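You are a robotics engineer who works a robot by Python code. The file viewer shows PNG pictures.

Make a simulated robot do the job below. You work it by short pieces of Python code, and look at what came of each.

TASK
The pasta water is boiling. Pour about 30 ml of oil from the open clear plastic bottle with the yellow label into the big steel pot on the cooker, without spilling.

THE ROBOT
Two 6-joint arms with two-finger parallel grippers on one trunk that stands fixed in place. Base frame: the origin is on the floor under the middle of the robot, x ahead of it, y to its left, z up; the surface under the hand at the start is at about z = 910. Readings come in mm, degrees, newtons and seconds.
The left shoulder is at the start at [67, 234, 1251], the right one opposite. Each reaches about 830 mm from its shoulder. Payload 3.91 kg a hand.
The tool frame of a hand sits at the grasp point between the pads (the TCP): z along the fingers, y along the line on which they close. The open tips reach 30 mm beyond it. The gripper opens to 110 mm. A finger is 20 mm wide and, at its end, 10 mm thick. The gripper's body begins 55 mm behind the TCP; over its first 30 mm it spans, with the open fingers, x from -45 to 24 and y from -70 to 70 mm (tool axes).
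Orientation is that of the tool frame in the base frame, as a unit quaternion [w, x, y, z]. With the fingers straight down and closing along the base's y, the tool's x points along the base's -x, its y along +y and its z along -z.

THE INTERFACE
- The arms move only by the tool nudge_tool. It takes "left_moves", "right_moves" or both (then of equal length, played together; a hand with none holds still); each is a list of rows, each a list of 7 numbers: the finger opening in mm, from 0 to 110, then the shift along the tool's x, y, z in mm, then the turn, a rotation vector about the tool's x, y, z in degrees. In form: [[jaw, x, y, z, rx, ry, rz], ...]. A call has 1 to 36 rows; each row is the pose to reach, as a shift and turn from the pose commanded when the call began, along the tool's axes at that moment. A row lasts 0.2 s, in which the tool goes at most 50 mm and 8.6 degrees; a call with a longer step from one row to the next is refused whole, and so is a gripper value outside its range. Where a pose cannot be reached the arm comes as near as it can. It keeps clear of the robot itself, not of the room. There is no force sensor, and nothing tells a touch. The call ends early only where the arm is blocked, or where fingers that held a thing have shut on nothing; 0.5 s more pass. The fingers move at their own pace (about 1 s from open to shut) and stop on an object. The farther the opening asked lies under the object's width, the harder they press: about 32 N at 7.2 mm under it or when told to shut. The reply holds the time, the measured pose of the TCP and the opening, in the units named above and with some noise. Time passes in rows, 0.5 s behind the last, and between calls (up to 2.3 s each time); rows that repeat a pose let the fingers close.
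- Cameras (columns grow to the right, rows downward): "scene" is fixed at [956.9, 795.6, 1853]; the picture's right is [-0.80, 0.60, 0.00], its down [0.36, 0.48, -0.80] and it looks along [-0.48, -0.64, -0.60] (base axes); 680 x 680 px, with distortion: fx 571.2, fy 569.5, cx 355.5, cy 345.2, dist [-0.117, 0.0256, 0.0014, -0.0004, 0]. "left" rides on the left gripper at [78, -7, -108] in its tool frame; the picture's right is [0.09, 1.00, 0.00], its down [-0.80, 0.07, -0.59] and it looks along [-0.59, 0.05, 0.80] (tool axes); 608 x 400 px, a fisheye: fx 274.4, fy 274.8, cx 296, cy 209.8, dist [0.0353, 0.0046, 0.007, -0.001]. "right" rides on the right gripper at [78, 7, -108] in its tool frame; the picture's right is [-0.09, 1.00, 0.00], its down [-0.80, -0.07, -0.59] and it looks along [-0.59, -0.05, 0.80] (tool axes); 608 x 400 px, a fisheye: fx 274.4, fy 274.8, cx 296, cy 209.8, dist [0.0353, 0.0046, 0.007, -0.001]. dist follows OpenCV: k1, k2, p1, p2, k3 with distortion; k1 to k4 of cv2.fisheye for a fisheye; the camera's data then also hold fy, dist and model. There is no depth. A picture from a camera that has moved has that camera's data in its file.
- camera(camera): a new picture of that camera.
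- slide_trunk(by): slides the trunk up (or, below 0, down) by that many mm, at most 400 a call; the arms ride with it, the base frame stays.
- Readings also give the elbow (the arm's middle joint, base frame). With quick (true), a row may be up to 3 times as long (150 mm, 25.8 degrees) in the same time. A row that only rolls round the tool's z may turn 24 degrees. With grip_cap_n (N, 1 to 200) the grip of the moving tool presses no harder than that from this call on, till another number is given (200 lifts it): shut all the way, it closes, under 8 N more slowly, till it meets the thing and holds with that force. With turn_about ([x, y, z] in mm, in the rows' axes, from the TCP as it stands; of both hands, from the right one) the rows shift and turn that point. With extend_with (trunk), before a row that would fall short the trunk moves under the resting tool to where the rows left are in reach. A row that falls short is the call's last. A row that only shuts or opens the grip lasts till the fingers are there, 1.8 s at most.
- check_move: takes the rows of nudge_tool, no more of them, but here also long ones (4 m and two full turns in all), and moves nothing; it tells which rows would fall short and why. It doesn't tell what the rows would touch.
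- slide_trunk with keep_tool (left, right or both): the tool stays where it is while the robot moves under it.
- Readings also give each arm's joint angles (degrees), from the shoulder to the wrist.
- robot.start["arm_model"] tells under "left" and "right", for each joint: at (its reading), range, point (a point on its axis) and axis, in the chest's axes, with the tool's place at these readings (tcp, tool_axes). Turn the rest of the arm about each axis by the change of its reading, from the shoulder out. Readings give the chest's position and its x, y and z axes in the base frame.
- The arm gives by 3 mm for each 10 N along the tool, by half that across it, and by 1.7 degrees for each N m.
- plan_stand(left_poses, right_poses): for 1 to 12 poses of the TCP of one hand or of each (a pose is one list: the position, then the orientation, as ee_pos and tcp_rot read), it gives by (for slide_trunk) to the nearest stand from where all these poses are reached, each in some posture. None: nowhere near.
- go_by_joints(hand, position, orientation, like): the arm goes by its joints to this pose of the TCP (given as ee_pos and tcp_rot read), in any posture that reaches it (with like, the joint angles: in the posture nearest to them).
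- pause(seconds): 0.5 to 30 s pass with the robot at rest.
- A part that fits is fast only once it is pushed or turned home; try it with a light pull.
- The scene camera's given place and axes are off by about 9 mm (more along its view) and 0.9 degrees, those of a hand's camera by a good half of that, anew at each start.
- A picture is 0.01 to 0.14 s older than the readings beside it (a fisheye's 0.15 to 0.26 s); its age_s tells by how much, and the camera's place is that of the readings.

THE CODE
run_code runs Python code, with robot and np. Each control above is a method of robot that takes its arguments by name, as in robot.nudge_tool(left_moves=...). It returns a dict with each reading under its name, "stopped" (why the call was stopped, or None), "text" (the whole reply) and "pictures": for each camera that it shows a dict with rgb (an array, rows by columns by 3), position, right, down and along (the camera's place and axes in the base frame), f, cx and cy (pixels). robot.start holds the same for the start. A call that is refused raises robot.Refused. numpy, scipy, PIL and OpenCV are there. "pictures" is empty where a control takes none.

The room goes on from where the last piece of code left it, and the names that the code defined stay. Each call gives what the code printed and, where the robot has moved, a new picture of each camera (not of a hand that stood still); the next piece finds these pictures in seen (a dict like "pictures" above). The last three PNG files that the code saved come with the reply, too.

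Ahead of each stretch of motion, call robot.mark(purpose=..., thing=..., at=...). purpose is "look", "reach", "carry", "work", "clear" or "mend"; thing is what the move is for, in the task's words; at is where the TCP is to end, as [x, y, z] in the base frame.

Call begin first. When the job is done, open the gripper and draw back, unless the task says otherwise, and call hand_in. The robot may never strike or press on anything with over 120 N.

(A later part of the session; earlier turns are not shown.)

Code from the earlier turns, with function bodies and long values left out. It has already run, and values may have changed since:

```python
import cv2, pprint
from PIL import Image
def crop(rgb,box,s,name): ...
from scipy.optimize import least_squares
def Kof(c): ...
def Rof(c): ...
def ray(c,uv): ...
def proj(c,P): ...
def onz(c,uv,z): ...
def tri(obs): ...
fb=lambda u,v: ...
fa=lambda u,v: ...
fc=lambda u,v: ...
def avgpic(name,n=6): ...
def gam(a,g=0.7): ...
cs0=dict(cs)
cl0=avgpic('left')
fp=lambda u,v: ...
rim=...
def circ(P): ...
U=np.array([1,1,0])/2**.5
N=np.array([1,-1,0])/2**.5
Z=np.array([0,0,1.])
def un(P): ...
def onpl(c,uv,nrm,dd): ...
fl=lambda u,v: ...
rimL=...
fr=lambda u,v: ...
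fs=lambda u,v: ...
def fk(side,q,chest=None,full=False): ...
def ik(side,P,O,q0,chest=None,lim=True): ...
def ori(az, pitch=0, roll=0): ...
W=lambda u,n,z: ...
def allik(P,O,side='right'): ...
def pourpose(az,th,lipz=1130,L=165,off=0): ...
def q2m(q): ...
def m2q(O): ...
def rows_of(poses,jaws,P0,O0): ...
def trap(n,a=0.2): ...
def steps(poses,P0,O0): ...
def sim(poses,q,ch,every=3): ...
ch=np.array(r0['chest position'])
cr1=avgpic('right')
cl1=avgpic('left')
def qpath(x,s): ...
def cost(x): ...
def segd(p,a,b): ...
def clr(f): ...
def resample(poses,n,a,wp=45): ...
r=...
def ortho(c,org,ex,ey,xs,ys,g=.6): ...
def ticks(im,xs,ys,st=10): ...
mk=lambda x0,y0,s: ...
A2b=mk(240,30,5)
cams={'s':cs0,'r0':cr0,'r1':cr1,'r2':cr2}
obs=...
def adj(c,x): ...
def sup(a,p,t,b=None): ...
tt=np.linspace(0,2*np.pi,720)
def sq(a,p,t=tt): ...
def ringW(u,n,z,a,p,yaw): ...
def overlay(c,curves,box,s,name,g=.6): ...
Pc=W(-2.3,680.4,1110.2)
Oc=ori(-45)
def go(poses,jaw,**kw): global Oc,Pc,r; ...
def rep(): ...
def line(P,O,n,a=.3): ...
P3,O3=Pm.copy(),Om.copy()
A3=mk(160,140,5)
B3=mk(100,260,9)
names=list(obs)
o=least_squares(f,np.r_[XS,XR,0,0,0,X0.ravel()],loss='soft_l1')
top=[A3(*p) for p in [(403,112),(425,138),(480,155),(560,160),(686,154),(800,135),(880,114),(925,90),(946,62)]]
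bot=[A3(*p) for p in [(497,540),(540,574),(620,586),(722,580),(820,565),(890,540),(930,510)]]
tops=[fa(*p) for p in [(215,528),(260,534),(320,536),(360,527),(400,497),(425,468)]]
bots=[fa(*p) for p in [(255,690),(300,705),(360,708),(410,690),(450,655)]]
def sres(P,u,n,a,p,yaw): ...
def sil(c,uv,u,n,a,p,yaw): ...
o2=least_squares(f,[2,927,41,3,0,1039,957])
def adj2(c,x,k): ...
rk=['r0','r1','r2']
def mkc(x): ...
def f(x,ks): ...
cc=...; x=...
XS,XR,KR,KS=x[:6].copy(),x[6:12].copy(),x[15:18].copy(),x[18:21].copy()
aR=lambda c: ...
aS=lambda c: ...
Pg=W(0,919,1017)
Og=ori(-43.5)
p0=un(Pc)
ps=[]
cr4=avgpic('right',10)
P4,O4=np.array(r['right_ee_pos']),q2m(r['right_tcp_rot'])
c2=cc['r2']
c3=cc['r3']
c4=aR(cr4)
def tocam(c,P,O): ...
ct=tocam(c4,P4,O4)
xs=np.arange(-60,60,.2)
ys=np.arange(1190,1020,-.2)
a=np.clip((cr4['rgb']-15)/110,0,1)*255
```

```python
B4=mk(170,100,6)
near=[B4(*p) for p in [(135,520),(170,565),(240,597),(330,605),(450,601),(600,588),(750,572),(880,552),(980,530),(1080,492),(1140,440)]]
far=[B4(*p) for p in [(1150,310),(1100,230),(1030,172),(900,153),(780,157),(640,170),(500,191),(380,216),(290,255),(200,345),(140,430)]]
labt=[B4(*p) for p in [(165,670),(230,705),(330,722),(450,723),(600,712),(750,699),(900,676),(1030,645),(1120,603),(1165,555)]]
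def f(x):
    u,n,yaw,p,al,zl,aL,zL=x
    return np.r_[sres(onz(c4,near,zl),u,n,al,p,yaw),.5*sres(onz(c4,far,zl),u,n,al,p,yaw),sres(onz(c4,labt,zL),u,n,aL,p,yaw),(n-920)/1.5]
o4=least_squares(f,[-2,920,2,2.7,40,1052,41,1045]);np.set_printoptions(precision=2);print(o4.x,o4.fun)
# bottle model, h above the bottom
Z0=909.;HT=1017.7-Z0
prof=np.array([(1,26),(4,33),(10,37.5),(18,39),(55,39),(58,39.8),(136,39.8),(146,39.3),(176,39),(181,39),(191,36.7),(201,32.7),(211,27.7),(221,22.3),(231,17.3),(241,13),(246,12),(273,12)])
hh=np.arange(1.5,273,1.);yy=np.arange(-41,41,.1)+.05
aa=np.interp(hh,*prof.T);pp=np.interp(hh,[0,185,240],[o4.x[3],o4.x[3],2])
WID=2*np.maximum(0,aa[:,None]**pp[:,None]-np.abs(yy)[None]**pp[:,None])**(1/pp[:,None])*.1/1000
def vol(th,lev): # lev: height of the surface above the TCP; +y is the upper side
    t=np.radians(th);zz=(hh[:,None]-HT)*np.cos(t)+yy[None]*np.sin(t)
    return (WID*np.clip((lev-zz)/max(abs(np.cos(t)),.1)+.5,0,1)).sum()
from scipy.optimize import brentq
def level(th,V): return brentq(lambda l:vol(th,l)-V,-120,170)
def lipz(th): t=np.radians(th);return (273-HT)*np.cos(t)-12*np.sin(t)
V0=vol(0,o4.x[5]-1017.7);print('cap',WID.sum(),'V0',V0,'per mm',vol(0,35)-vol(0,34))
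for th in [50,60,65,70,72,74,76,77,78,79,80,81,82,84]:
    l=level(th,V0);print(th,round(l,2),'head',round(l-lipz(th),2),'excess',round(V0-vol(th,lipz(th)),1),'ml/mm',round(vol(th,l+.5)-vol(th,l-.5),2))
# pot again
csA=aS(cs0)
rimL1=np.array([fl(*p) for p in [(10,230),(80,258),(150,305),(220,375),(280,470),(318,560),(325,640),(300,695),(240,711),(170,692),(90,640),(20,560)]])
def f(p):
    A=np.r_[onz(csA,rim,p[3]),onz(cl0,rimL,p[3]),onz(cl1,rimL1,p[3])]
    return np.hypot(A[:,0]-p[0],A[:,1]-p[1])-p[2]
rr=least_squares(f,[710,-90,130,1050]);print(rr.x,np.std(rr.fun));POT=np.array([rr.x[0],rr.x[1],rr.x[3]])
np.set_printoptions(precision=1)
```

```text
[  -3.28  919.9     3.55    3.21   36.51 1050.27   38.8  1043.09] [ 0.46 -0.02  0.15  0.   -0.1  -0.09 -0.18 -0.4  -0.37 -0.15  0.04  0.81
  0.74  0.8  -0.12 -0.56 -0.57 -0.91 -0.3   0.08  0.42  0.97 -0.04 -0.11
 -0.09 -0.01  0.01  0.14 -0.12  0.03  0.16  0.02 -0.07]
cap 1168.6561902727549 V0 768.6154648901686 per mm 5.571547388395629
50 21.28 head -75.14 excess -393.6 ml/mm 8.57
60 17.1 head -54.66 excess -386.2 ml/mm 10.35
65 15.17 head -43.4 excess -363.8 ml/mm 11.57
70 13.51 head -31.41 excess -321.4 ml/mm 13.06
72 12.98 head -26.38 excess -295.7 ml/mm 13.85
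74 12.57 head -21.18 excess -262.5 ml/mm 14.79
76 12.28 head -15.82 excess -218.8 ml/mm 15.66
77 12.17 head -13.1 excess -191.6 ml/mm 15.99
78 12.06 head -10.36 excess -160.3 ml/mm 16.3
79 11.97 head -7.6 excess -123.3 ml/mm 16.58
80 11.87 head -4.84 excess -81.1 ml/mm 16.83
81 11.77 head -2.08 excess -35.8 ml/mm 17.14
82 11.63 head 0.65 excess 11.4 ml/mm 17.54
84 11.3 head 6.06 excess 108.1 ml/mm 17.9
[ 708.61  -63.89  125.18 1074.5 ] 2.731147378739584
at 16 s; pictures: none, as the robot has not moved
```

```python
c1=aR(cr1);D1=mk(150,170,5)
print('far handle',[onz(c1,D1(*p),1055) for p in [(1068,350),(1150,265),(1100,395)]])
print('near handle',[onz(csA,fp(*p),1050) for p in [(300,815),(465,835),(335,692),(528,710)]])
print('pan handle',[onz(c1,D1(*p),990) for p in [(950,290),(1160,230)]],[onz(cl1,fl(55,140),z) for z in (960,1000)])
AZ=-25.;LIP=np.array([273-HT,-13,0.])
def ppose(th,lz,off=0):
    O=ori(AZ,0,-th);d=np.array([-np.sin(np.radians(AZ)),np.cos(np.radians(AZ)),0])
    return np.array([711,-67,lz])+off*d-O@LIP,O
bp=np.array([[h-HT,*q] for h in np.arange(0,274,8) for q in sq(np.interp(h,*prof.T)+2,2.8,np.linspace(0,2*np.pi,17))])
gp=np.array([[x,y,z] for x in(-45,-10,24) for y in(-70,70) for z in(-55,-85,-115)]+[[x,y,z] for x in(-10,10) for y in(-56,56) for z in(-40,0,30)]+[[x,y,z] for x in(65,110) for y in(-12,35) for z in(-95,-140)])
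def clear(P,O):
    Q=P+np.r_[bp,gp]@O.T;out=[]
    for c,rad,top_ in [((711,-67),128,1076),((711,-67),185,1060),((688,-378),120,972)]:
        dr=np.hypot(Q[:,0]-c[0],Q[:,1]-c[1])-rad;dz=Q[:,2]-top_
        out.append(np.where((dr<0)&(dz<0),np.maximum(dr,dz),np.hypot(np.maximum(dr,0),np.maximum(dz,0))).min())
    return np.array(out+[962-(Q@N).max()])
from scipy.interpolate import PchipInterpolator
P70,O70=ppose(72,1185,-10);print(un(P70),clear(P70,O70))
for th,lz in [(79,1160),(82,1150),(85,1143)]: print(th,un(ppose(th,lz,-8)[0]),clear(*ppose(th,lz,-8)))
wp=np.array([[*un(Pg),-43.5,0],[1,910,1052,-43.5,0],[12,860,1120,-43,0],[75,765,1165,-39,8],[190,640,1168,-31,42],[*un(P70),AZ,72]])
tk=np.array([0,.1,.25,.44,.72,1]);spl=PchipInterpolator(tk,wp)
carry=[(W(*v[:3]),ori(v[3],0,-v[4])) for v in spl(trap(34,.22))]
print(steps(carry,Pc,Oc))
for p in carry[1::3]: print(un(p[0]),clear(*p))
sim(carry,r['right_joint angles'],ch,4)
print(robot.check_move(right_moves=rows_of(carry+[ppose(79,1160,-8),ppose(86,1142,-8)],0,Pc,Oc))['text'])
```

```text
far handle [array([ 593.5, -223.5, 1055. ]), array([ 546.3, -189.3, 1055. ]), array([ 624.9, -205.5, 1055. ])]
near handle [array([ 845.7,   51.4, 1050. ]), array([ 800.9,   95.1, 1050. ]), array([ 812.4,    2.7, 1050. ]), array([ 757.1,   54.2, 1050. ])]
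pan handle [array([ 607.6, -270.2,  990. ]), array([ 579.5, -164.7,  990. ])] [array([ 590.5, -179.4,  960. ]), array([ 576. , -119.4, 1000. ])]
[ 295.4  608.4 1146.6] [ 14.7  15.4 107.3 284.6]
79 [ 294.   608.9 1141.4] [ 17.7  10.8 111.8 283.6]
82 [ 293.3  609.1 1140. ] [ 21.5   9.3 113.3 283.1]
85 [ 293.   609.2 1141.6] [ 25.   11.  114.6 282.7]
(np.float64(26.515068552590172), np.float64(5.429616868372919))
[   0.   918.9 1020.2] [335.  278.   39.8   1.3]
[   0.4  914.8 1038.1] [332.4 275.4  43.5   5.4]
[   3.6  894.8 1080.4] [319.3 262.3  70.5  25.4]
[  15.9  849.8 1127.7] [288.1 232.1  85.2  70.4]
[  54.2  791.9 1159.2] [239.8 187.   82.3 128. ]
[  98.1  734.5 1166.2] [195.6 143.9  81.9 183.3]
[ 145.6  676.2 1167.6] [150.4 108.2  86.4 236. ]
[ 192.3  638.9 1168. ] [104.2  72.6  96.3 266.5]
[ 235.9  620.6 1163.2] [ 66.4  44.8 102.6 278.9]
[ 272.5  610.5 1153.9] [ 34.5  26.  105.7 284.8]
[ 291.7  608.4 1147.8] [ 17.9  17.7 107.1 284.9]
3 [ 23.7  36.4   0.   54.  112.6  29.2 103.6] 0.0 tcp [   0.2  917.1 1030.1] wr [  -4.8  727.2 1030. ] el [-138.2  473.6 1079.5]
7 [ 19.3  39.3   0.   70.4 132.2  36.   84.3] 0.0 tcp [   3.6  894.8 1080.4] wr [  -1.6  704.9 1080.3] el [-168.7  466.9 1079.2]
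11 [ 14.3  40.3   0.   93.  145.4  49.8  67.5] 0.0 tcp [  26.   831.7 1139.7] wr [  16.7  641.9 1139.6] el [-193.7  452.4 1073.5]
15 [ 14.   30.7   0.  108.2 145.2  57.9  45.7] 0.0 tcp [  83.3  754.1 1165.5] wr [  61.7  565.3 1165.4] el [-157.3  421.2 1039.6]
19 [ 14.   13.    0.  116.3 138.9  56.8  13.4] 0.0 tcp [ 145.6  676.2 1167.6] wr [ 109.4  489.7 1167.5] el [-84.5 352.5 999.8]
23 [ 15.6  -1.6   0.  115.5 133.4  50.6 -14.3] 0.0 tcp [ 207.   632.3 1167.3] wr [ 157.7  448.8 1167.2] el [-16.9 294.2 993.7]
27 [ 17.7  -9.7   0.  109.2 127.7  44.2 -30.2] 0.0 tcp [ 262.3  612.6 1156.8] wr [ 202.7  432.2 1156.8] el [  23.6  263.4 1002. ]
31 [ 19.3 -12.    0.  104.2 124.1  41.3 -35.7] 0.0 tcp [ 291.7  608.4 1147.8] wr [ 227.3  429.7 1147.7] el [  38.8  258.1 1007.8]
33 [ 19.6 -12.2   0.  103.5 123.7  41.  -36.2] 0.0 tcp [ 295.4  608.4 1146.6] wr [ 230.4  429.8 1146.5] el [  40.4  258.3 1008.6]
right hand would fall short: row 30, 31, 32, 33, 34, 35, 36 (row 30: the arm would meet the robot's body; short by 6.0 mm and 2.0 degrees; the last pose is in reach with the trunk moved by -50.0 mm; with extend_with the robot looks for a place from which the rows are in reach)
at 16 s; pictures: scene
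```

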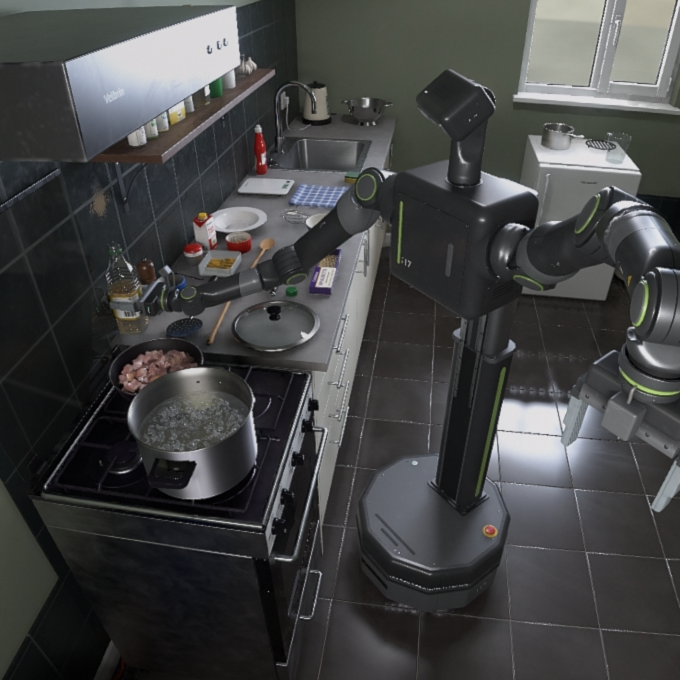

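```python
AZ=-14.
P70,O70=ppose(72,1194,-8);print(un(P70),clear(P70,O70))
for th,lz in [(79,1168),(82,1158),(85,1149)]: print(th,un(ppose(th,lz,-8)[0]),clear(*ppose(th,lz,-8)))
wp=np.array([[*un(Pg),-43.5,0],[1,909,1050,-43.5,0],[12,865,1112,-42.5,0],[75,785,1155,-37,8],[195,685,1170,-25,42],[*un(P70),AZ,72]])
tk=np.array([0,.1,.25,.44,.72,1]);spl=PchipInterpolator(tk,wp)
carry=[(W(*v[:3]),ori(v[3],0,-v[4])) for v in spl(trap(34,.22))]
print(steps(carry,Pc,Oc))
for p in carry[0::3]: print(un(p[0]),clear(*p))
sim(carry,r['right_joint angles'],ch,3)
print(robot.check_move(right_moves=rows_of(carry+[ppose(79,1168,-8),ppose(86,1146,-8)],0,Pc,Oc))['text'])
```

```text
[ 311.1  636.8 1155.6] [ 21.8  19.5 110.5 241.8]
79 [ 308.1  638.6 1149.4] [ 19.9  18.8 104.6 239.4]
82 [ 307.5  639.  1148. ] [ 22.3  17.3 104.  238.9]
85 [ 307.3  639.1 1147.6] [ 25.3  17.  104.8 238.6]
(np.float64(23.943185575296486), np.float64(5.582692831515971))
[   0.   918.9 1017.7] [335.  278.   39.7   1.3]
[   0.2  916.5 1029.5] [333.5 276.5  40.8   3.7]
[   1.6  904.8 1059.2] [326.1 269.1  54.5  15.4]
[  10.4  869.7 1107.6] [302.  245.   86.4  50.5]
[  39.1  824.1 1139.4] [262.4 207.4  75.6  95.8]
[  83.5  776.2 1157. ] [217.9 164.6  73.6 141.8]
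[ 131.1  731.3 1165.4] [177.4 130.9  82.2 180.5]
[ 181.4  693.1 1169.8] [128.   92.5  95.  209.1]
[ 229.1  667.  1168.8] [ 85.6  60.  104.  226.2]
[ 274.   647.4 1163.5] [ 49.2  37.  111.5 237.3]
[ 301.9  638.8 1157.8] [ 28.1  24.4 111.5 241.2]
[ 311.1  636.8 1155.6] [ 21.8  19.5 110.5 241.8]
2 [ 24.1  36.    0.   52.2 109.8  28.8 106.3] 0.0 tcp [   0.1  918.  1023.9] wr [  -4.9  728.  1023.8] el [-134.8  473.9 1079.3]
5 [ 22.   37.3   0.   59.8 120.3  31.1  96. ] 0.0 tcp [   0.8  910.3 1046.6] wr [  -4.1  720.4 1046.5] el [-149.5  470.6 1078.4]
8 [ 17.7  39.8   0.   75.5 136.1  38.5  80.4] 0.0 tcp [   6.6  882.9 1092.8] wr [   0.   693.  1092.7] el [-177.4  463.2 1078. ]
11 [ 14.6  40.2   0.   90.  144.3  46.7  69.2] 0.0 tcp [  25.9  840.8 1129.8] wr [  13.7  651.2 1129.6] el [-191.7  453.2 1073.5]
14 [ 14.4  35.4   0.  101.  147.1  52.   53.5] 0.0 tcp [  69.2  791.1 1153.4] wr [  44.5  602.7 1153.3] el [-174.2  438.  1055.5]
17 [ 15.1  27.6   0.  107.6 147.1  53.4  34. ] 0.0 tcp [ 114.6  746.1 1162.9] wr [  75.6  560.1 1162.8] el [-139.9  414.7 1032.6]
20 [ 16.6  18.1   0.  111.2 146.9  52.    8.7] 0.0 tcp [ 164.8  704.5 1168.9] wr [ 109.3  522.7 1168.8] el [ -93.7  384.2 1013.4]
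23 [ 18.5   9.6   0.  110.9 146.7  48.6 -12.6] 0.0 tcp [ 213.4  675.1 1169.7] wr [ 142.9  498.6 1169.6] el [ -49.4  355.6 1005. ]
26 [ 20.3   2.6   0.  108.  146.3  44.2 -30.2] 0.0 tcp [ 260.4  652.6 1165.5] wr [ 176.3  482.3 1165.5] el [ -12.4  330.7 1004.4]
29 [ 21.8  -1.3   0.  104.4 146.   40.5 -41.1] 0.0 tcp [ 294.7  640.7 1159.5] wr [ 201.1  475.3 1159.4] el [   9.6  317.9 1007.5]
32 [ 22.6  -2.6   0.  102.3 145.9  38.7 -45.4] 0.0 tcp [ 310.1  637.  1155.9] wr [ 212.5  474.  1155.8] el [  18.2  314.5 1009.7]
33 [ 22.6  -2.7   0.  102.1 145.9  38.6 -45.7] 0.0 tcp [ 311.1  636.8 1155.6] wr [ 213.3  473.9 1155.5] el [  18.7  314.4 1009.8]
every row is in reach
at 16 s; pictures: scene
```

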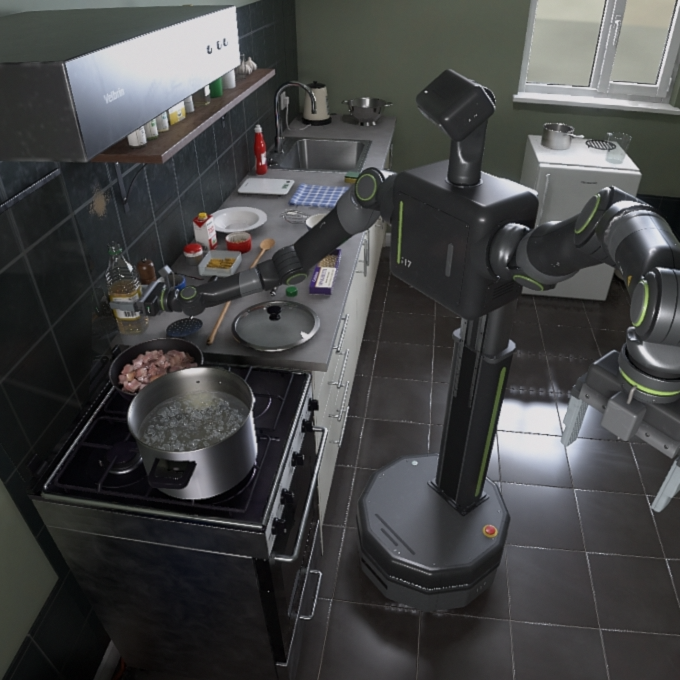

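```python
robot.mark(purpose='carry',thing='oil bottle with the yellow label',at=P70.round().tolist())
wpose=lambda t:[(W(*v[:3]),ori(v[3],0,-v[4])) for v in spl(t)]
go(wpose(.25*trap(10,.35)),0);rep()
cr5=avgpic('right',10);P5,O5=np.array(r['right_ee_pos']),q2m(r['right_tcp_rot'])
a=np.clip((cr5['rgb']-15)/110,0,1)*255
crop(gam(a,.8),(170,100,390,270),6,'b.png')
```

```text
t 18.6 stop None tcp un [  11.4  865.3 1113.2] err [-0.2 -0.6  1.2] [ 0.1 -0.2 -0.2] jaw 76.9 q [15.3, 41.3, 0.0, 84.2, 142.0, 43.4, 74.9] el [-194.   459.5 1077.3] chest [6.5, -1.0, 1324.8]
at 19 s; pictures: scene, right, b.png
```

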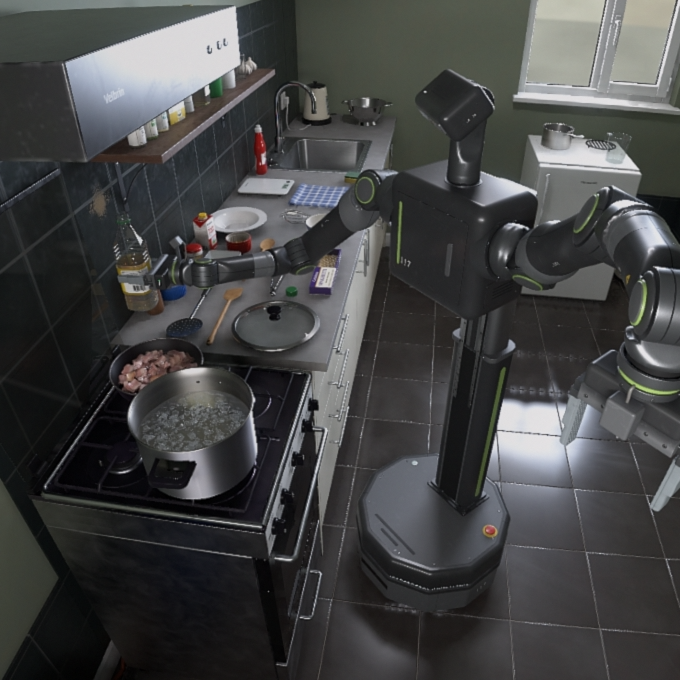

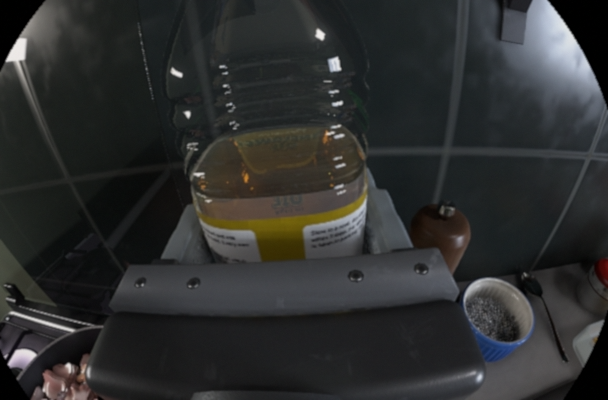

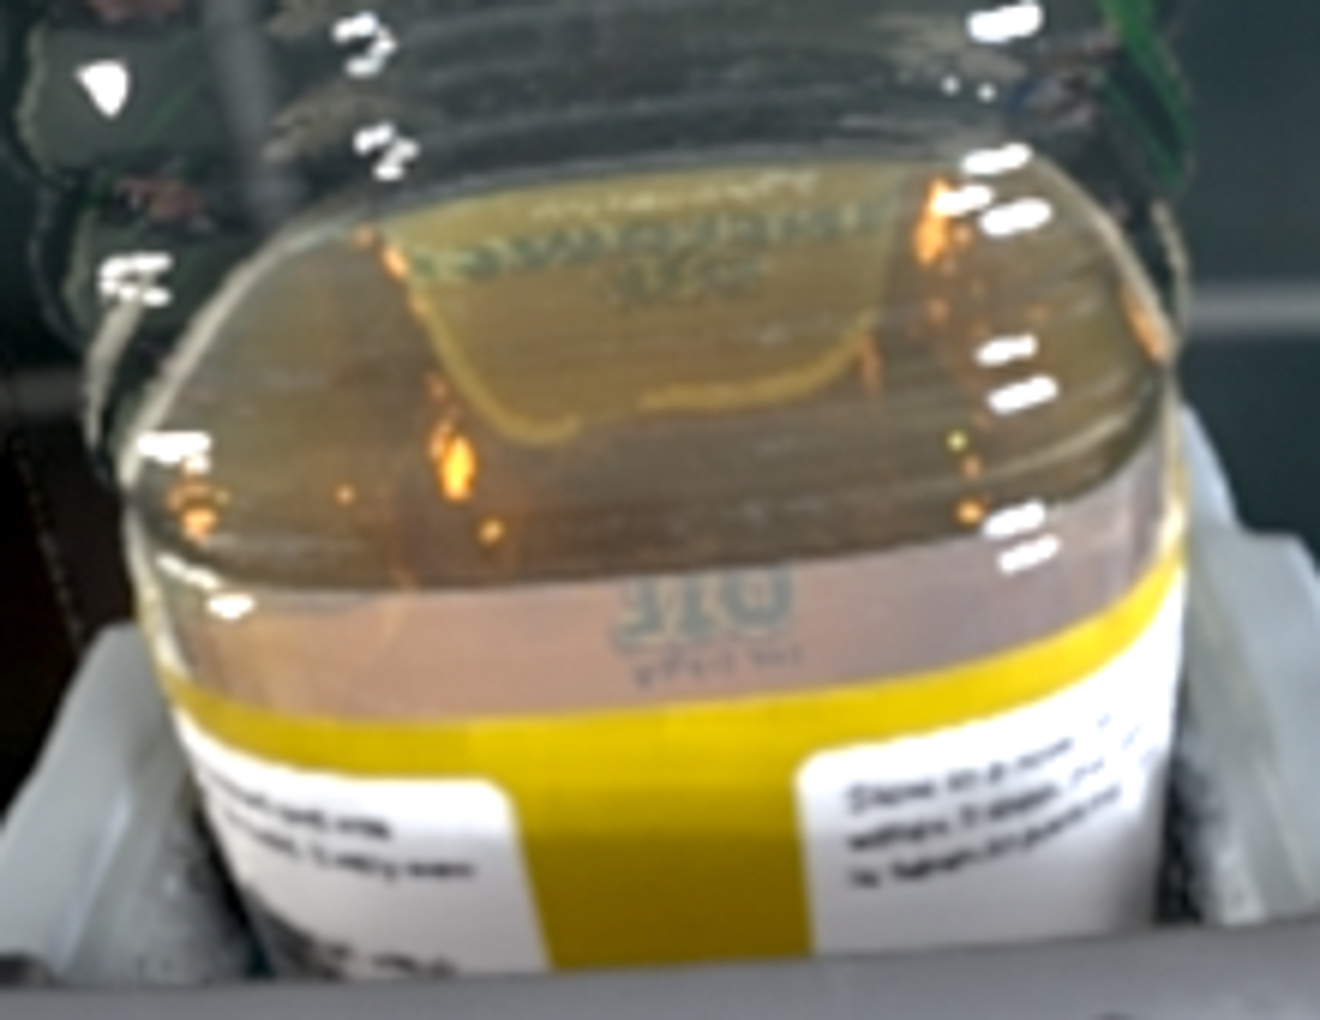

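```python
cs5=avgpic('scene',6)
go(wpose(.25+.75*trap(30,.3)),0);rep()
cr6=avgpic('right',10);cs6=avgpic('scene',6);cl6=avgpic('left',6);P6,O6=np.array(r['right_ee_pos']),q2m(r['right_tcp_rot'])
crop(gam(cr6['rgb'],.6),(130,0,430,280),4,'a.png')
def mouth(P,O): return P+np.c_[np.full(len(tt),273-HT),14*np.cos(tt),14*np.sin(tt)][::30]@O.T
overlay(aS(cs6),[mouth(P6,O6)],(90,260,330,500),4.5,'b.png')
overlay(cl6,[mouth(P6,O6)],(0,40,160,270),4.5,'c.png')
```

```text
t 25.7 stop None tcp un [ 308.9  635.8 1157.1] err [-2.3 -0.9  1.5] [-0.2  0.2  0.1] jaw 77.1 q [22.1, -2.5, 0.0, 103.8, 147.0, 39.1, -46.4] el [  16.6  314.5 1006.9] chest [6.7, 0.5, 1324.5]
at 26 s; pictures: scene, right, a.png, b.png, c.png
```

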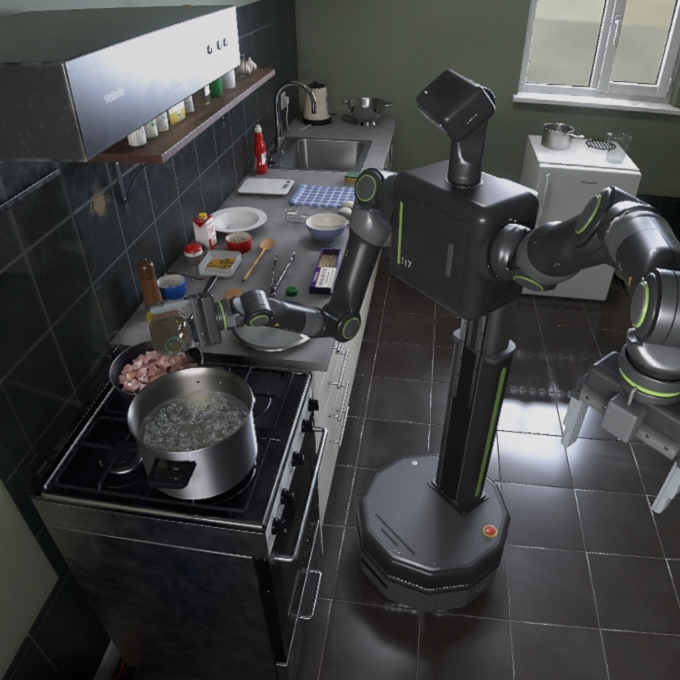

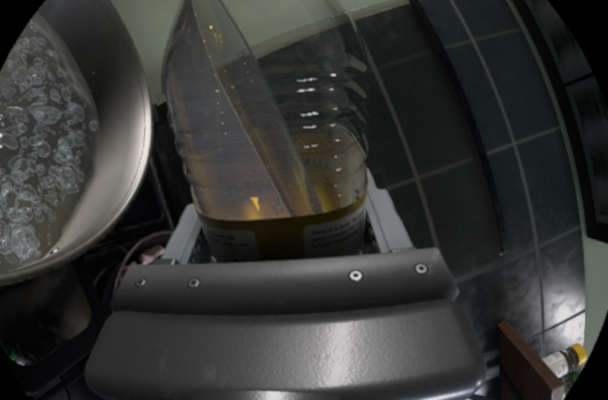

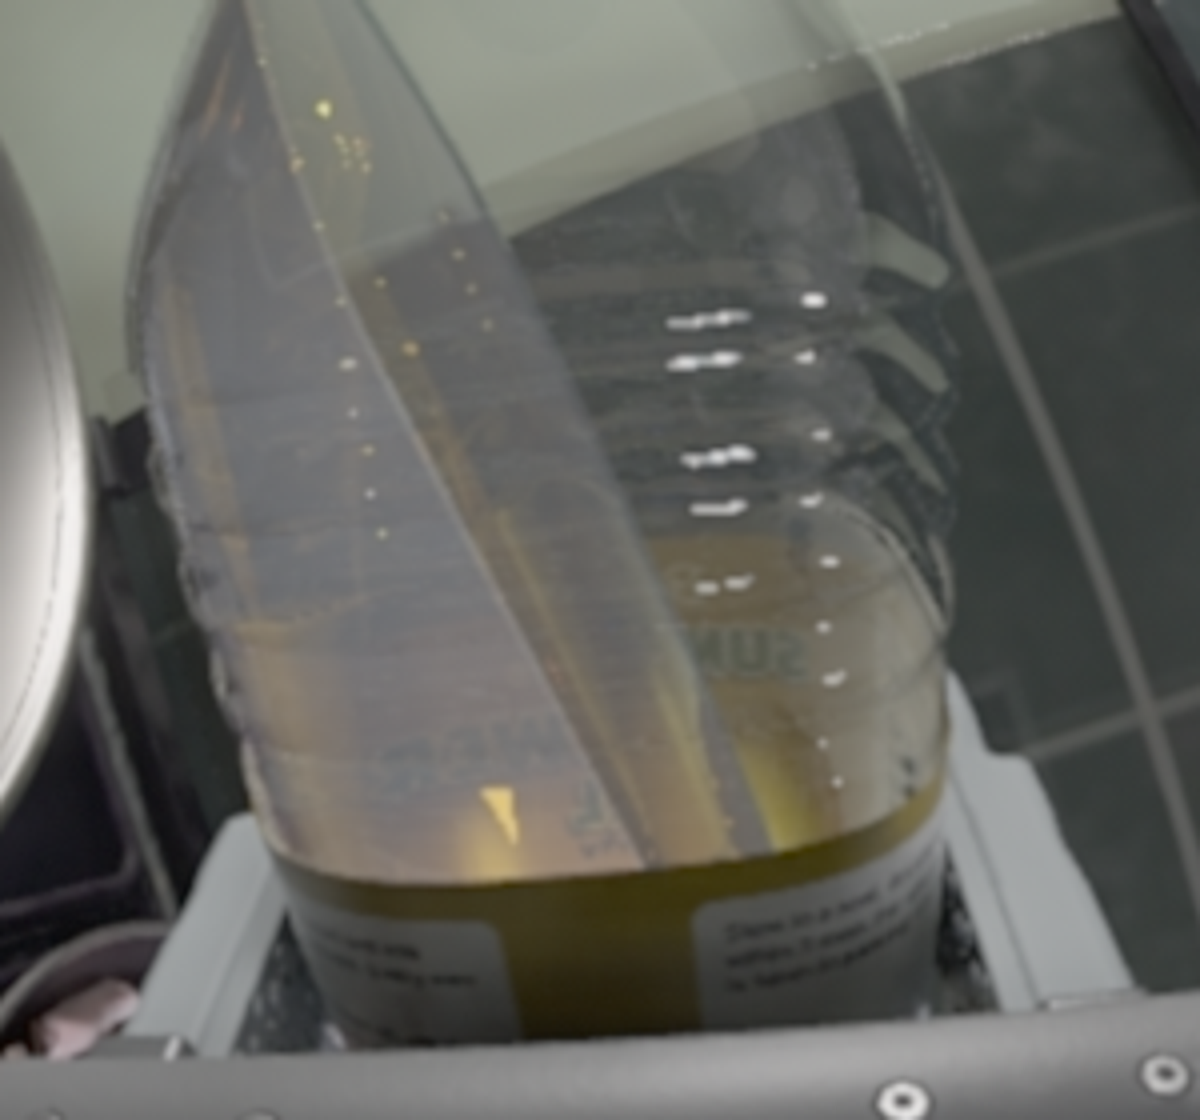

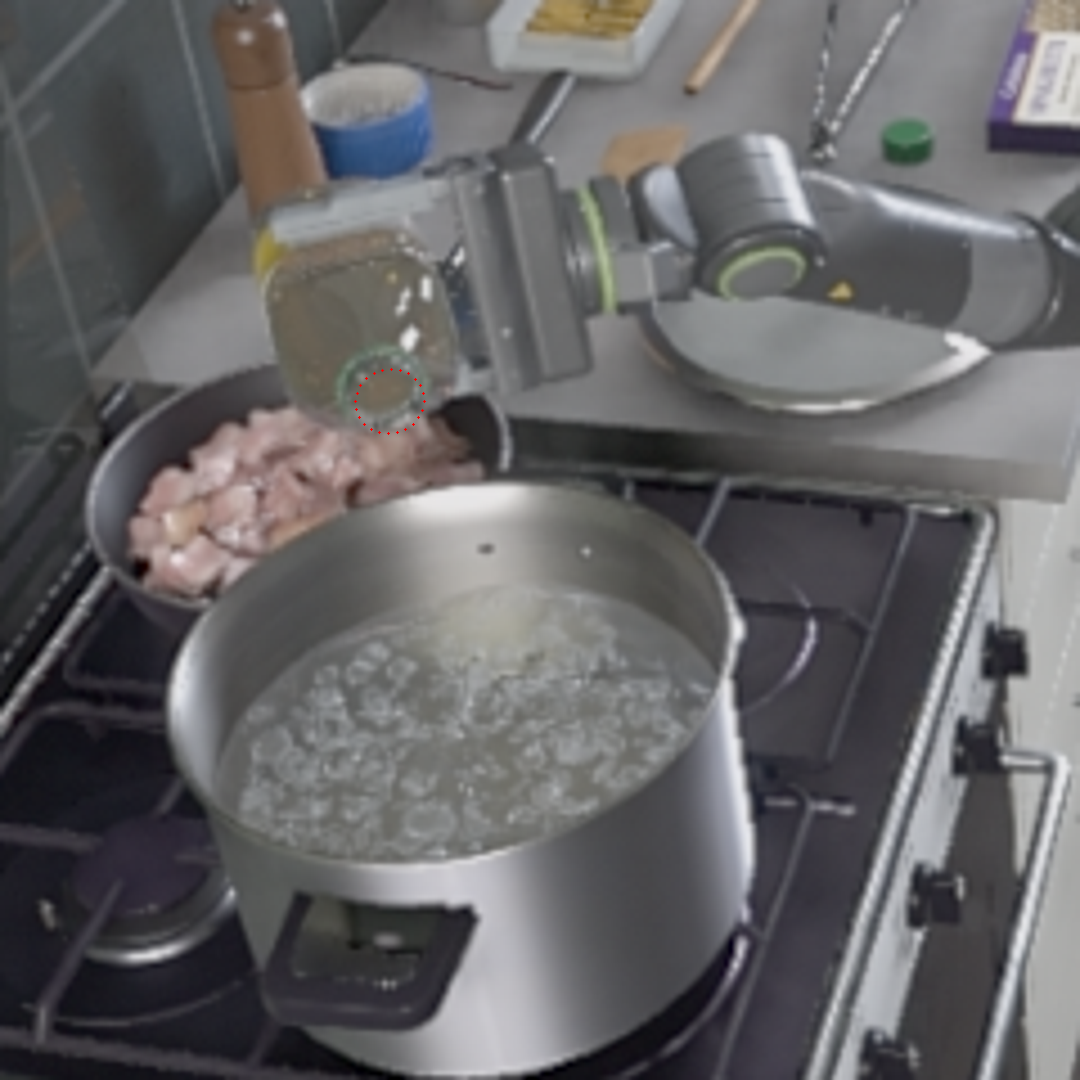

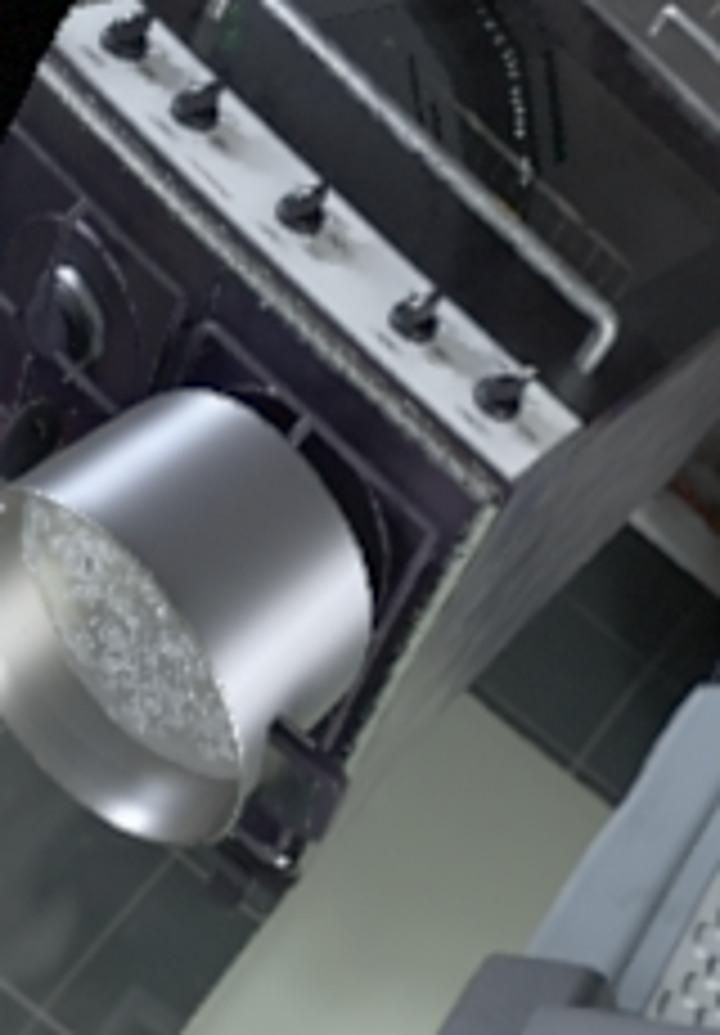

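```python
from scipy.ndimage import gaussian_filter1d, gaussian_filter
PE=3.0
pp=np.interp(hh,[0,185,240],[PE,PE,2]);WID=2*np.maximum(0,aa[:,None]**pp[:,None]-np.abs(yy)[None]**pp[:,None])**(1/pp[:,None])*.1/1000
V0=vol(0,33);print(V0)
HS=np.arange(137,200,.5);LS=np.arange(2,22,.05)
def strip(rgb,th,side=-1,HS=HS):
    t=np.radians(th);X=(HS-HT)[:,None]+0*LS[None];Y=(LS[None]-X*np.cos(t))/np.sin(t)
    a=np.interp(HS,*prof.T)[:,None];p=np.interp(HS,[0,185,240],[PE,PE,2])[:,None]
    Zc=side*np.maximum(0,a**p-np.abs(Y)**p)**(1/p)+3
    uv=proj(ct,np.stack([X,Y,Zc],-1).reshape(-1,3)).reshape(*X.shape,2).astype(np.float32)
    return cv2.remap(np.asarray(rgb,np.float32),uv[...,0],uv[...,1],cv2.INTER_CUBIC)
def edge(rgb,th,lo=6,hi=16.5):
    s=strip(rgb,th);g=np.log(s[...,2]*.5+s[...,1]*.3+s[...,0]*.2+5)
    d=-gaussian_filter(g,(1.5,5),order=(0,1));m=(HS>=139)&(HS<=180);dm=d[m];x=HS[m]-160
    best=None
    for sl in np.arange(-.04,.0401,.002):
        pr=np.mean([np.interp(LS+sl*xi,LS,row) for xi,row in zip(x,dm)],0);pr[(LS<lo)|(LS>hi)]=-1
        i=pr.argmax()
        if best is None or pr[i]>best[0]:
            best=(pr[i],LS[i]+.05*.5*(pr[i-1]-pr[i+1])/(pr[i-1]-2*pr[i]+pr[i+1]),sl)
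    return best[1],np.degrees(best[2]),best[0]*100
import time
t0=time.time();print(edge(cr6['rgb'],72),time.time()-t0)
for i in range(4):
    q=robot.camera(camera='right');print(q.keys() if i==0 else '',q.get('time'),edge(q['pictures']['right']['rgb'],72),q['pictures']['right']['age_s'])
print('model',level(72,V0))
Image.fromarray(np.hstack([gam(strip(cr6['rgb'],72)*1.6),gam(strip(cr6['rgb'],72,1)*1.6)])).resize((1200,756)).save('a.png')
c6=aR(cr6);rimR=[(112,2),(133,40),(147,80),(152,120),(150,160),(137,192),(110,228),(70,260),(30,280)]
def f(p):
    A=np.r_[onz(csA,rim,p[3]),onz(c6,rimR,p[3])]
    return np.hypot(A[:,0]-p[0],A[:,1]-p[1])-p[2]
rr=least_squares(f,[710,-70,126,1070]);print(rr.x,np.std(rr.fun),'lip',P6+O6@LIP)
lp=P6+O6@LIP
overlay(c6,[np.c_[rr.x[0]+rr.x[2]*np.cos(tt),rr.x[1]+rr.x[2]*np.sin(tt),0*tt+rr.x[3]],np.array([[lp[0],lp[1],z] for z in range(1000,1160,5)])],(0,0,304,400),3,'b.png')
```

```text
760.5464596367092
(np.float64(15.010116902278401), np.float64(0.91673247220932), np.float64(2.308593828994107)) 0.02097773551940918
dict_keys(['stopped', 'text', 'taken', 'pictures']) None (np.float64(15.009409450610962), np.float64(0.91673247220932), np.float64(2.312406540096523)) 0.21
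 None (np.float64(15.012288694328195), np.float64(0.91673247220932), np.float64(2.31645926554878)) 0.21
 None (np.float64(15.010331562112702), np.float64(0.91673247220932), np.float64(2.299967999020254)) 0.21
 None (np.float64(15.009591985841515), np.float64(0.91673247220932), np.float64(2.3011693935616915)) 0.21
model 13.089599186059127
[ 706.4  -70.6  126.9 1070.6] 1.780146978504305 lip [ 706.3  -75.6 1195.8]
at 26 s; pictures: a.png, b.png
```

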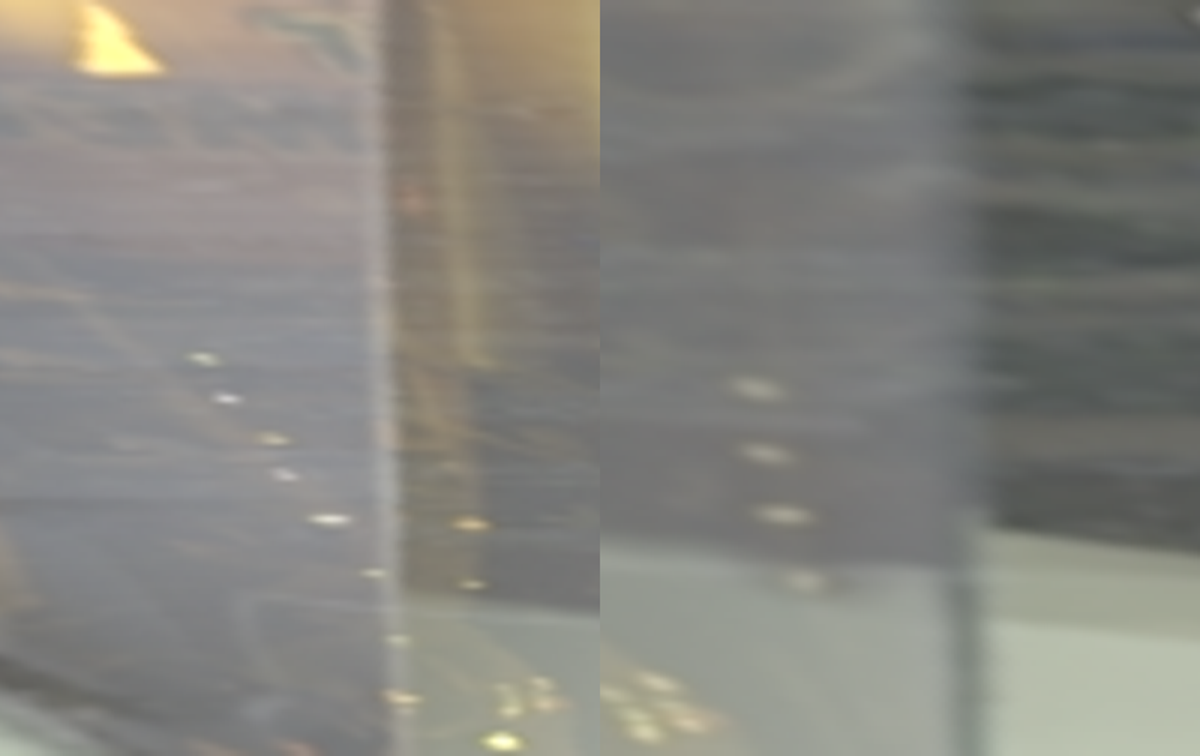

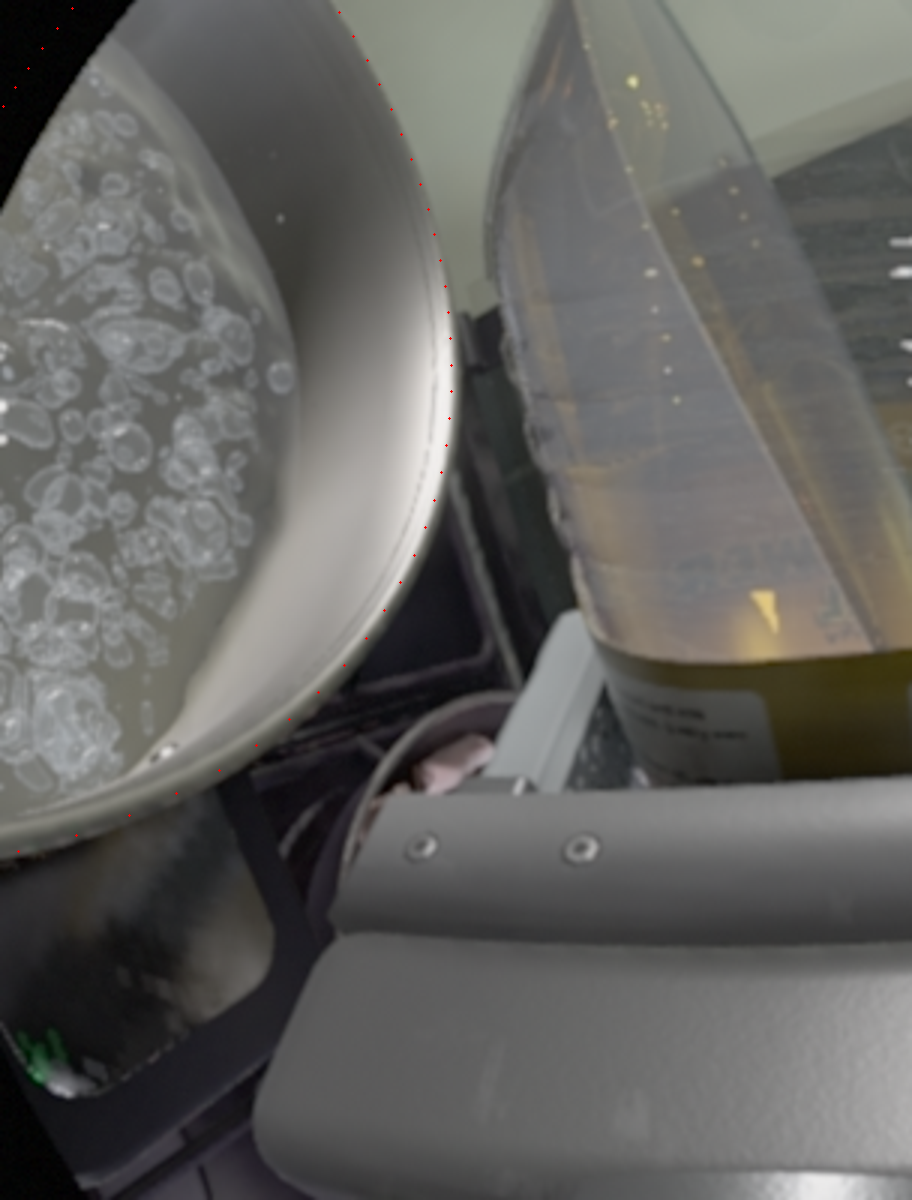

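```python
def fine(d,L0,sl,h0,h1,win):
    m=np.where((HS>=h0)&(HS<=h1))[0];X=[];Y=[]
    for i in m:
        c=L0+sl*(HS[i]-160);j=np.where(np.abs(LS-c)<win)[0];k=j[d[i,j].argmax()]
        if k in (j[0],j[-1]): continue
        X.append(HS[i]-160);Y.append(LS[k]+.025*(d[i,k-1]-d[i,k+1])/(d[i,k-1]-2*d[i,k]+d[i,k+1]))
    X=np.array(X);Y=np.array(Y)
    if len(X)<15: return np.nan,np.nan,np.nan
    o=least_squares(lambda p:p[0]+p[1]*X-Y,[L0,sl],loss='soft_l1',f_scale=.05)
    return o.x[0],np.degrees(o.x[1]),np.median(np.abs(o.fun))
def gauge(rgb,th):
    L0,sl,st=edge(rgb,th);out=[]
    for side in(-1,1):
        s=strip(rgb,th,side);g=np.log(s[...,2]*.5+s[...,1]*.3+s[...,0]*.2+5);d=-gaussian_filter(g,(2,4),order=(0,1))
        out+=list(fine(d,L0,np.radians(sl),138,196,.6) if side<0 else fine(d,L0-.6,np.radians(sl),140,176,1.2))
    return np.array(out+[st])
np.set_printoptions(precision=2)
print(72,gauge(cr6['rgb'],72),level(72,V0))
PP=ppose(82,1155,-8)[0];print(PP,clear(PP,ori(AZ,0,-77)),clear(PP,ori(AZ,0,-84)))
robot.mark(purpose='work',thing='pour oil from the bottle into the big steel pot',at=PP.round().tolist())
go(line(PP,ori(AZ,0,-77.5),7,.5),0);rep()
def tilt(r): O=q2m(r['right_tcp_rot']);return np.degrees(np.arctan2(O[2,1],O[2,0]))
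def ctilt(c): O=Rof(aR(c))@Rof(ct).T;return np.degrees(np.arctan2(O[2,1],O[2,0]))
c=r['pictures']['right'];print(tilt(r),ctilt(c),ctilt(cr6),gauge(c['rgb'],77.5),level(77.5,V0))
for i in range(3):
    q=robot.camera(camera='right');print(q['text'],q['taken'],gauge(q['pictures']['right']['rgb'],77.5),ctilt(q['pictures']['right']))
cr7=avgpic('right',6);cs7=avgpic('scene',6)
Image.fromarray(np.hstack([gam(strip(cr7['rgb'],77.5)*1.6),gam(strip(cr7['rgb'],77.5,1)*1.6)])).resize((1200,756)).save('a.png')
crop(gam(cs7['rgb']),(130,290,240,440),7,'b.png')
```

```text
72 [15.01  0.93  0.02 14.6   1.16  0.09  2.31] 13.089599186059127
[ 669.27 -234.39 1145.01] [ 17.41  14.55  99.87 239.08] [ 23.73  14.35 101.89 238.87]
t 27.2 stop None tcp un [ 306.32  638.8  1146.8 ] err [-0.97 -0.71  1.79] [-0.14  0.09 -0.04] jaw 77.1 q [21.1, -2.1, 0.0, 102.9, 146.3, 37.4, -50.7] el [  10.54  312.61 1003.7 ] chest [6.7, 0.5, 1324.5]
Traceback (most recent call last):
  File "code31", line 25, in <module>
    c=r['pictures']['right'];print(tilt(r),ctilt(c),ctilt(cr6),gauge(c['rgb'],77.5),level(77.5,V0))
      ~~~~~~~~~~~~~^^^^^^^^^
KeyError: 'right'
at 28 s; pictures: scene, right
```

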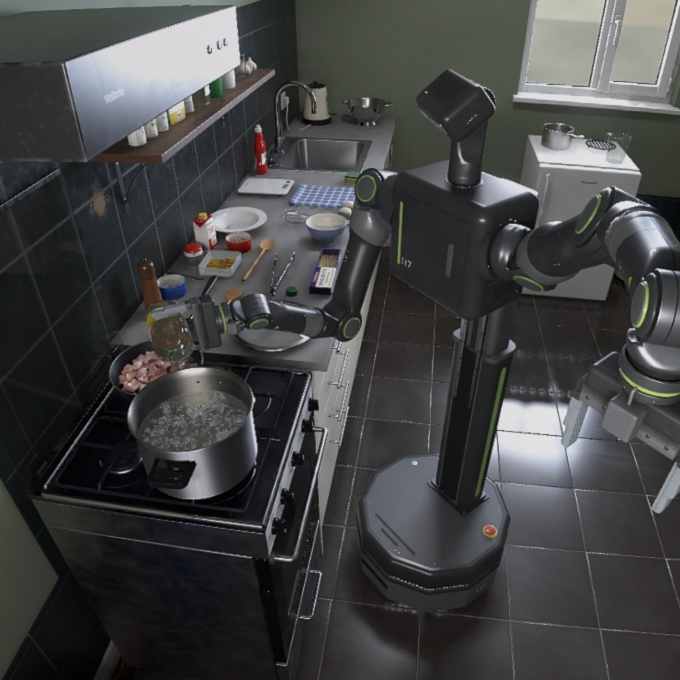

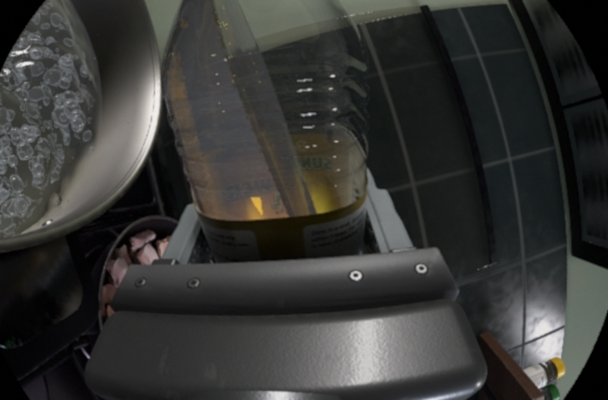

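```python
print(tilt(r),ctilt(cr6),level(77.5,V0),gauge(seen['right']['rgb'],77.5))
for i in range(3):
    t0=time.time();q=robot.camera(camera='right');print(q['text'],q['taken'],gauge(q['pictures']['right']['rgb'],77.5),ctilt(q['pictures']['right']),time.time()-t0)
cr7=avgpic('right',6);cs7=avgpic('scene',6)
Image.fromarray(np.hstack([gam(strip(cr7['rgb'],77.5)*1.6),gam(strip(cr7['rgb'],77.5,1)*1.6)])).resize((1200,756)).save('a.png')
crop(gam(cs7['rgb']),(130,290,240,440),7,'b.png')
```

```text
77.54297202718314 71.98304179088078 12.15789481287005 [11.78  0.24  0.04 11.67  0.58  0.05  1.57]
taken  [11.56  0.34  0.07 11.78  0.22  0.05  1.49] 77.4780488433955 6.6863181591033936
taken  [11.55  0.35  0.07 11.77  0.34  0.04  1.48] 77.4780488433955 0.5630886554718018
taken  [11.55  0.33  0.07 11.77  0.37  0.04  1.48] 77.4780488433955 0.5400280952453613
at 28 s; pictures: a.png, b.png
```

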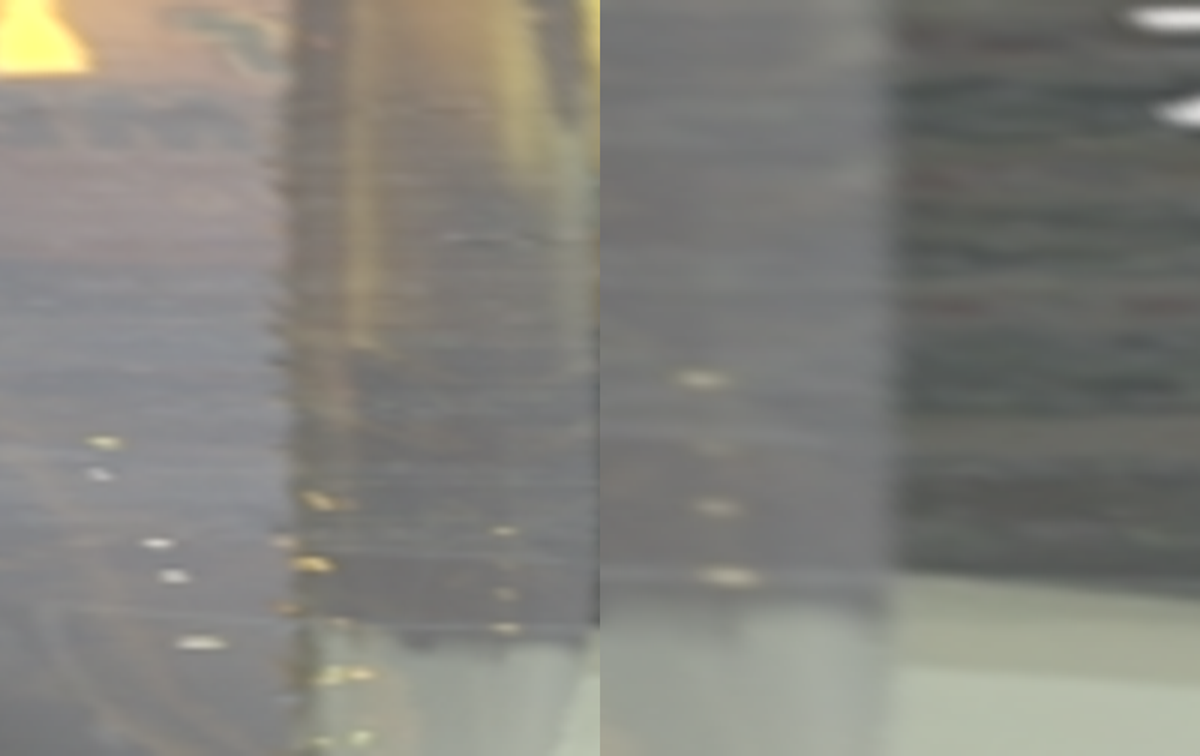

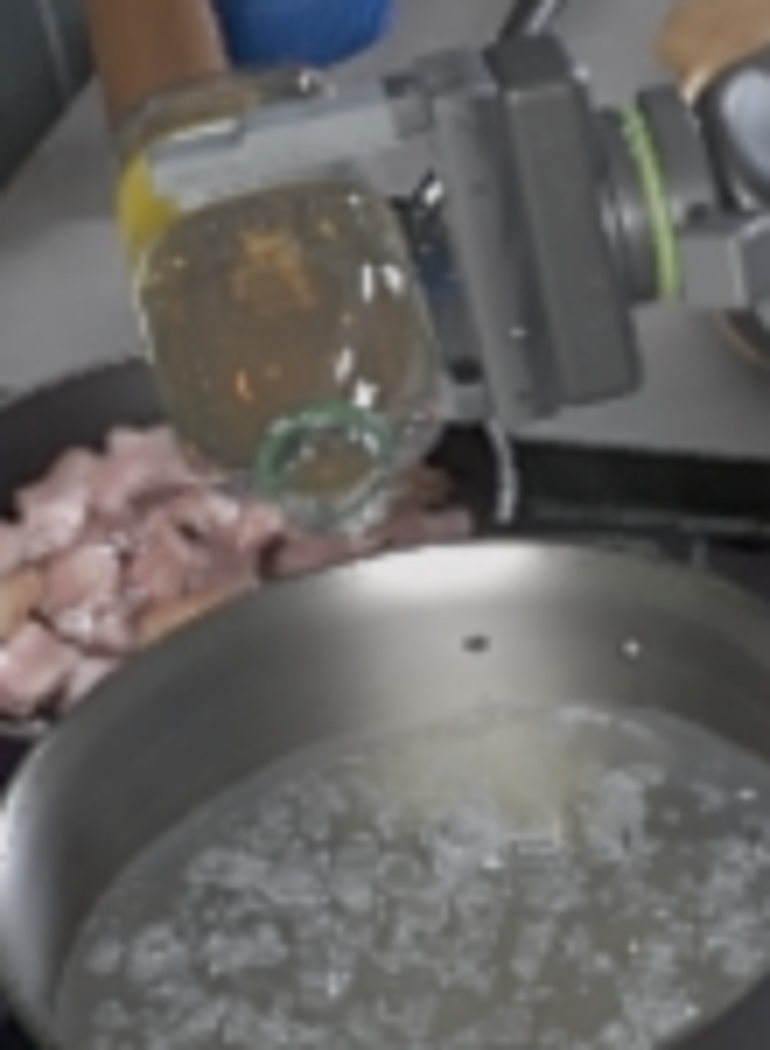

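```python
def enh(rgb,box=(170,0,350,230),s=4,lo=30,hi=130):
    a=gam(np.clip((np.asarray(rgb,float)-lo)/(hi-lo),0,1)*255,.9);return np.array(Image.fromarray(a).crop(box).resize(((box[2]-box[0])*s,(box[3]-box[1])*s),Image.BICUBIC))
Image.fromarray(np.hstack([enh(cr6['rgb']),enh(cr7['rgb'])])).save('a.png')
print(seen.keys())
if 'right' in seen: Image.fromarray(np.hstack([enh(seen['right']['rgb']),enh(80+3*(seen['right']['rgb']-cr7['rgb']))])).save('b.png')
```

```text
dict_keys(['scene', 'right', 'left'])
at 28 s; pictures: a.png, b.png
```

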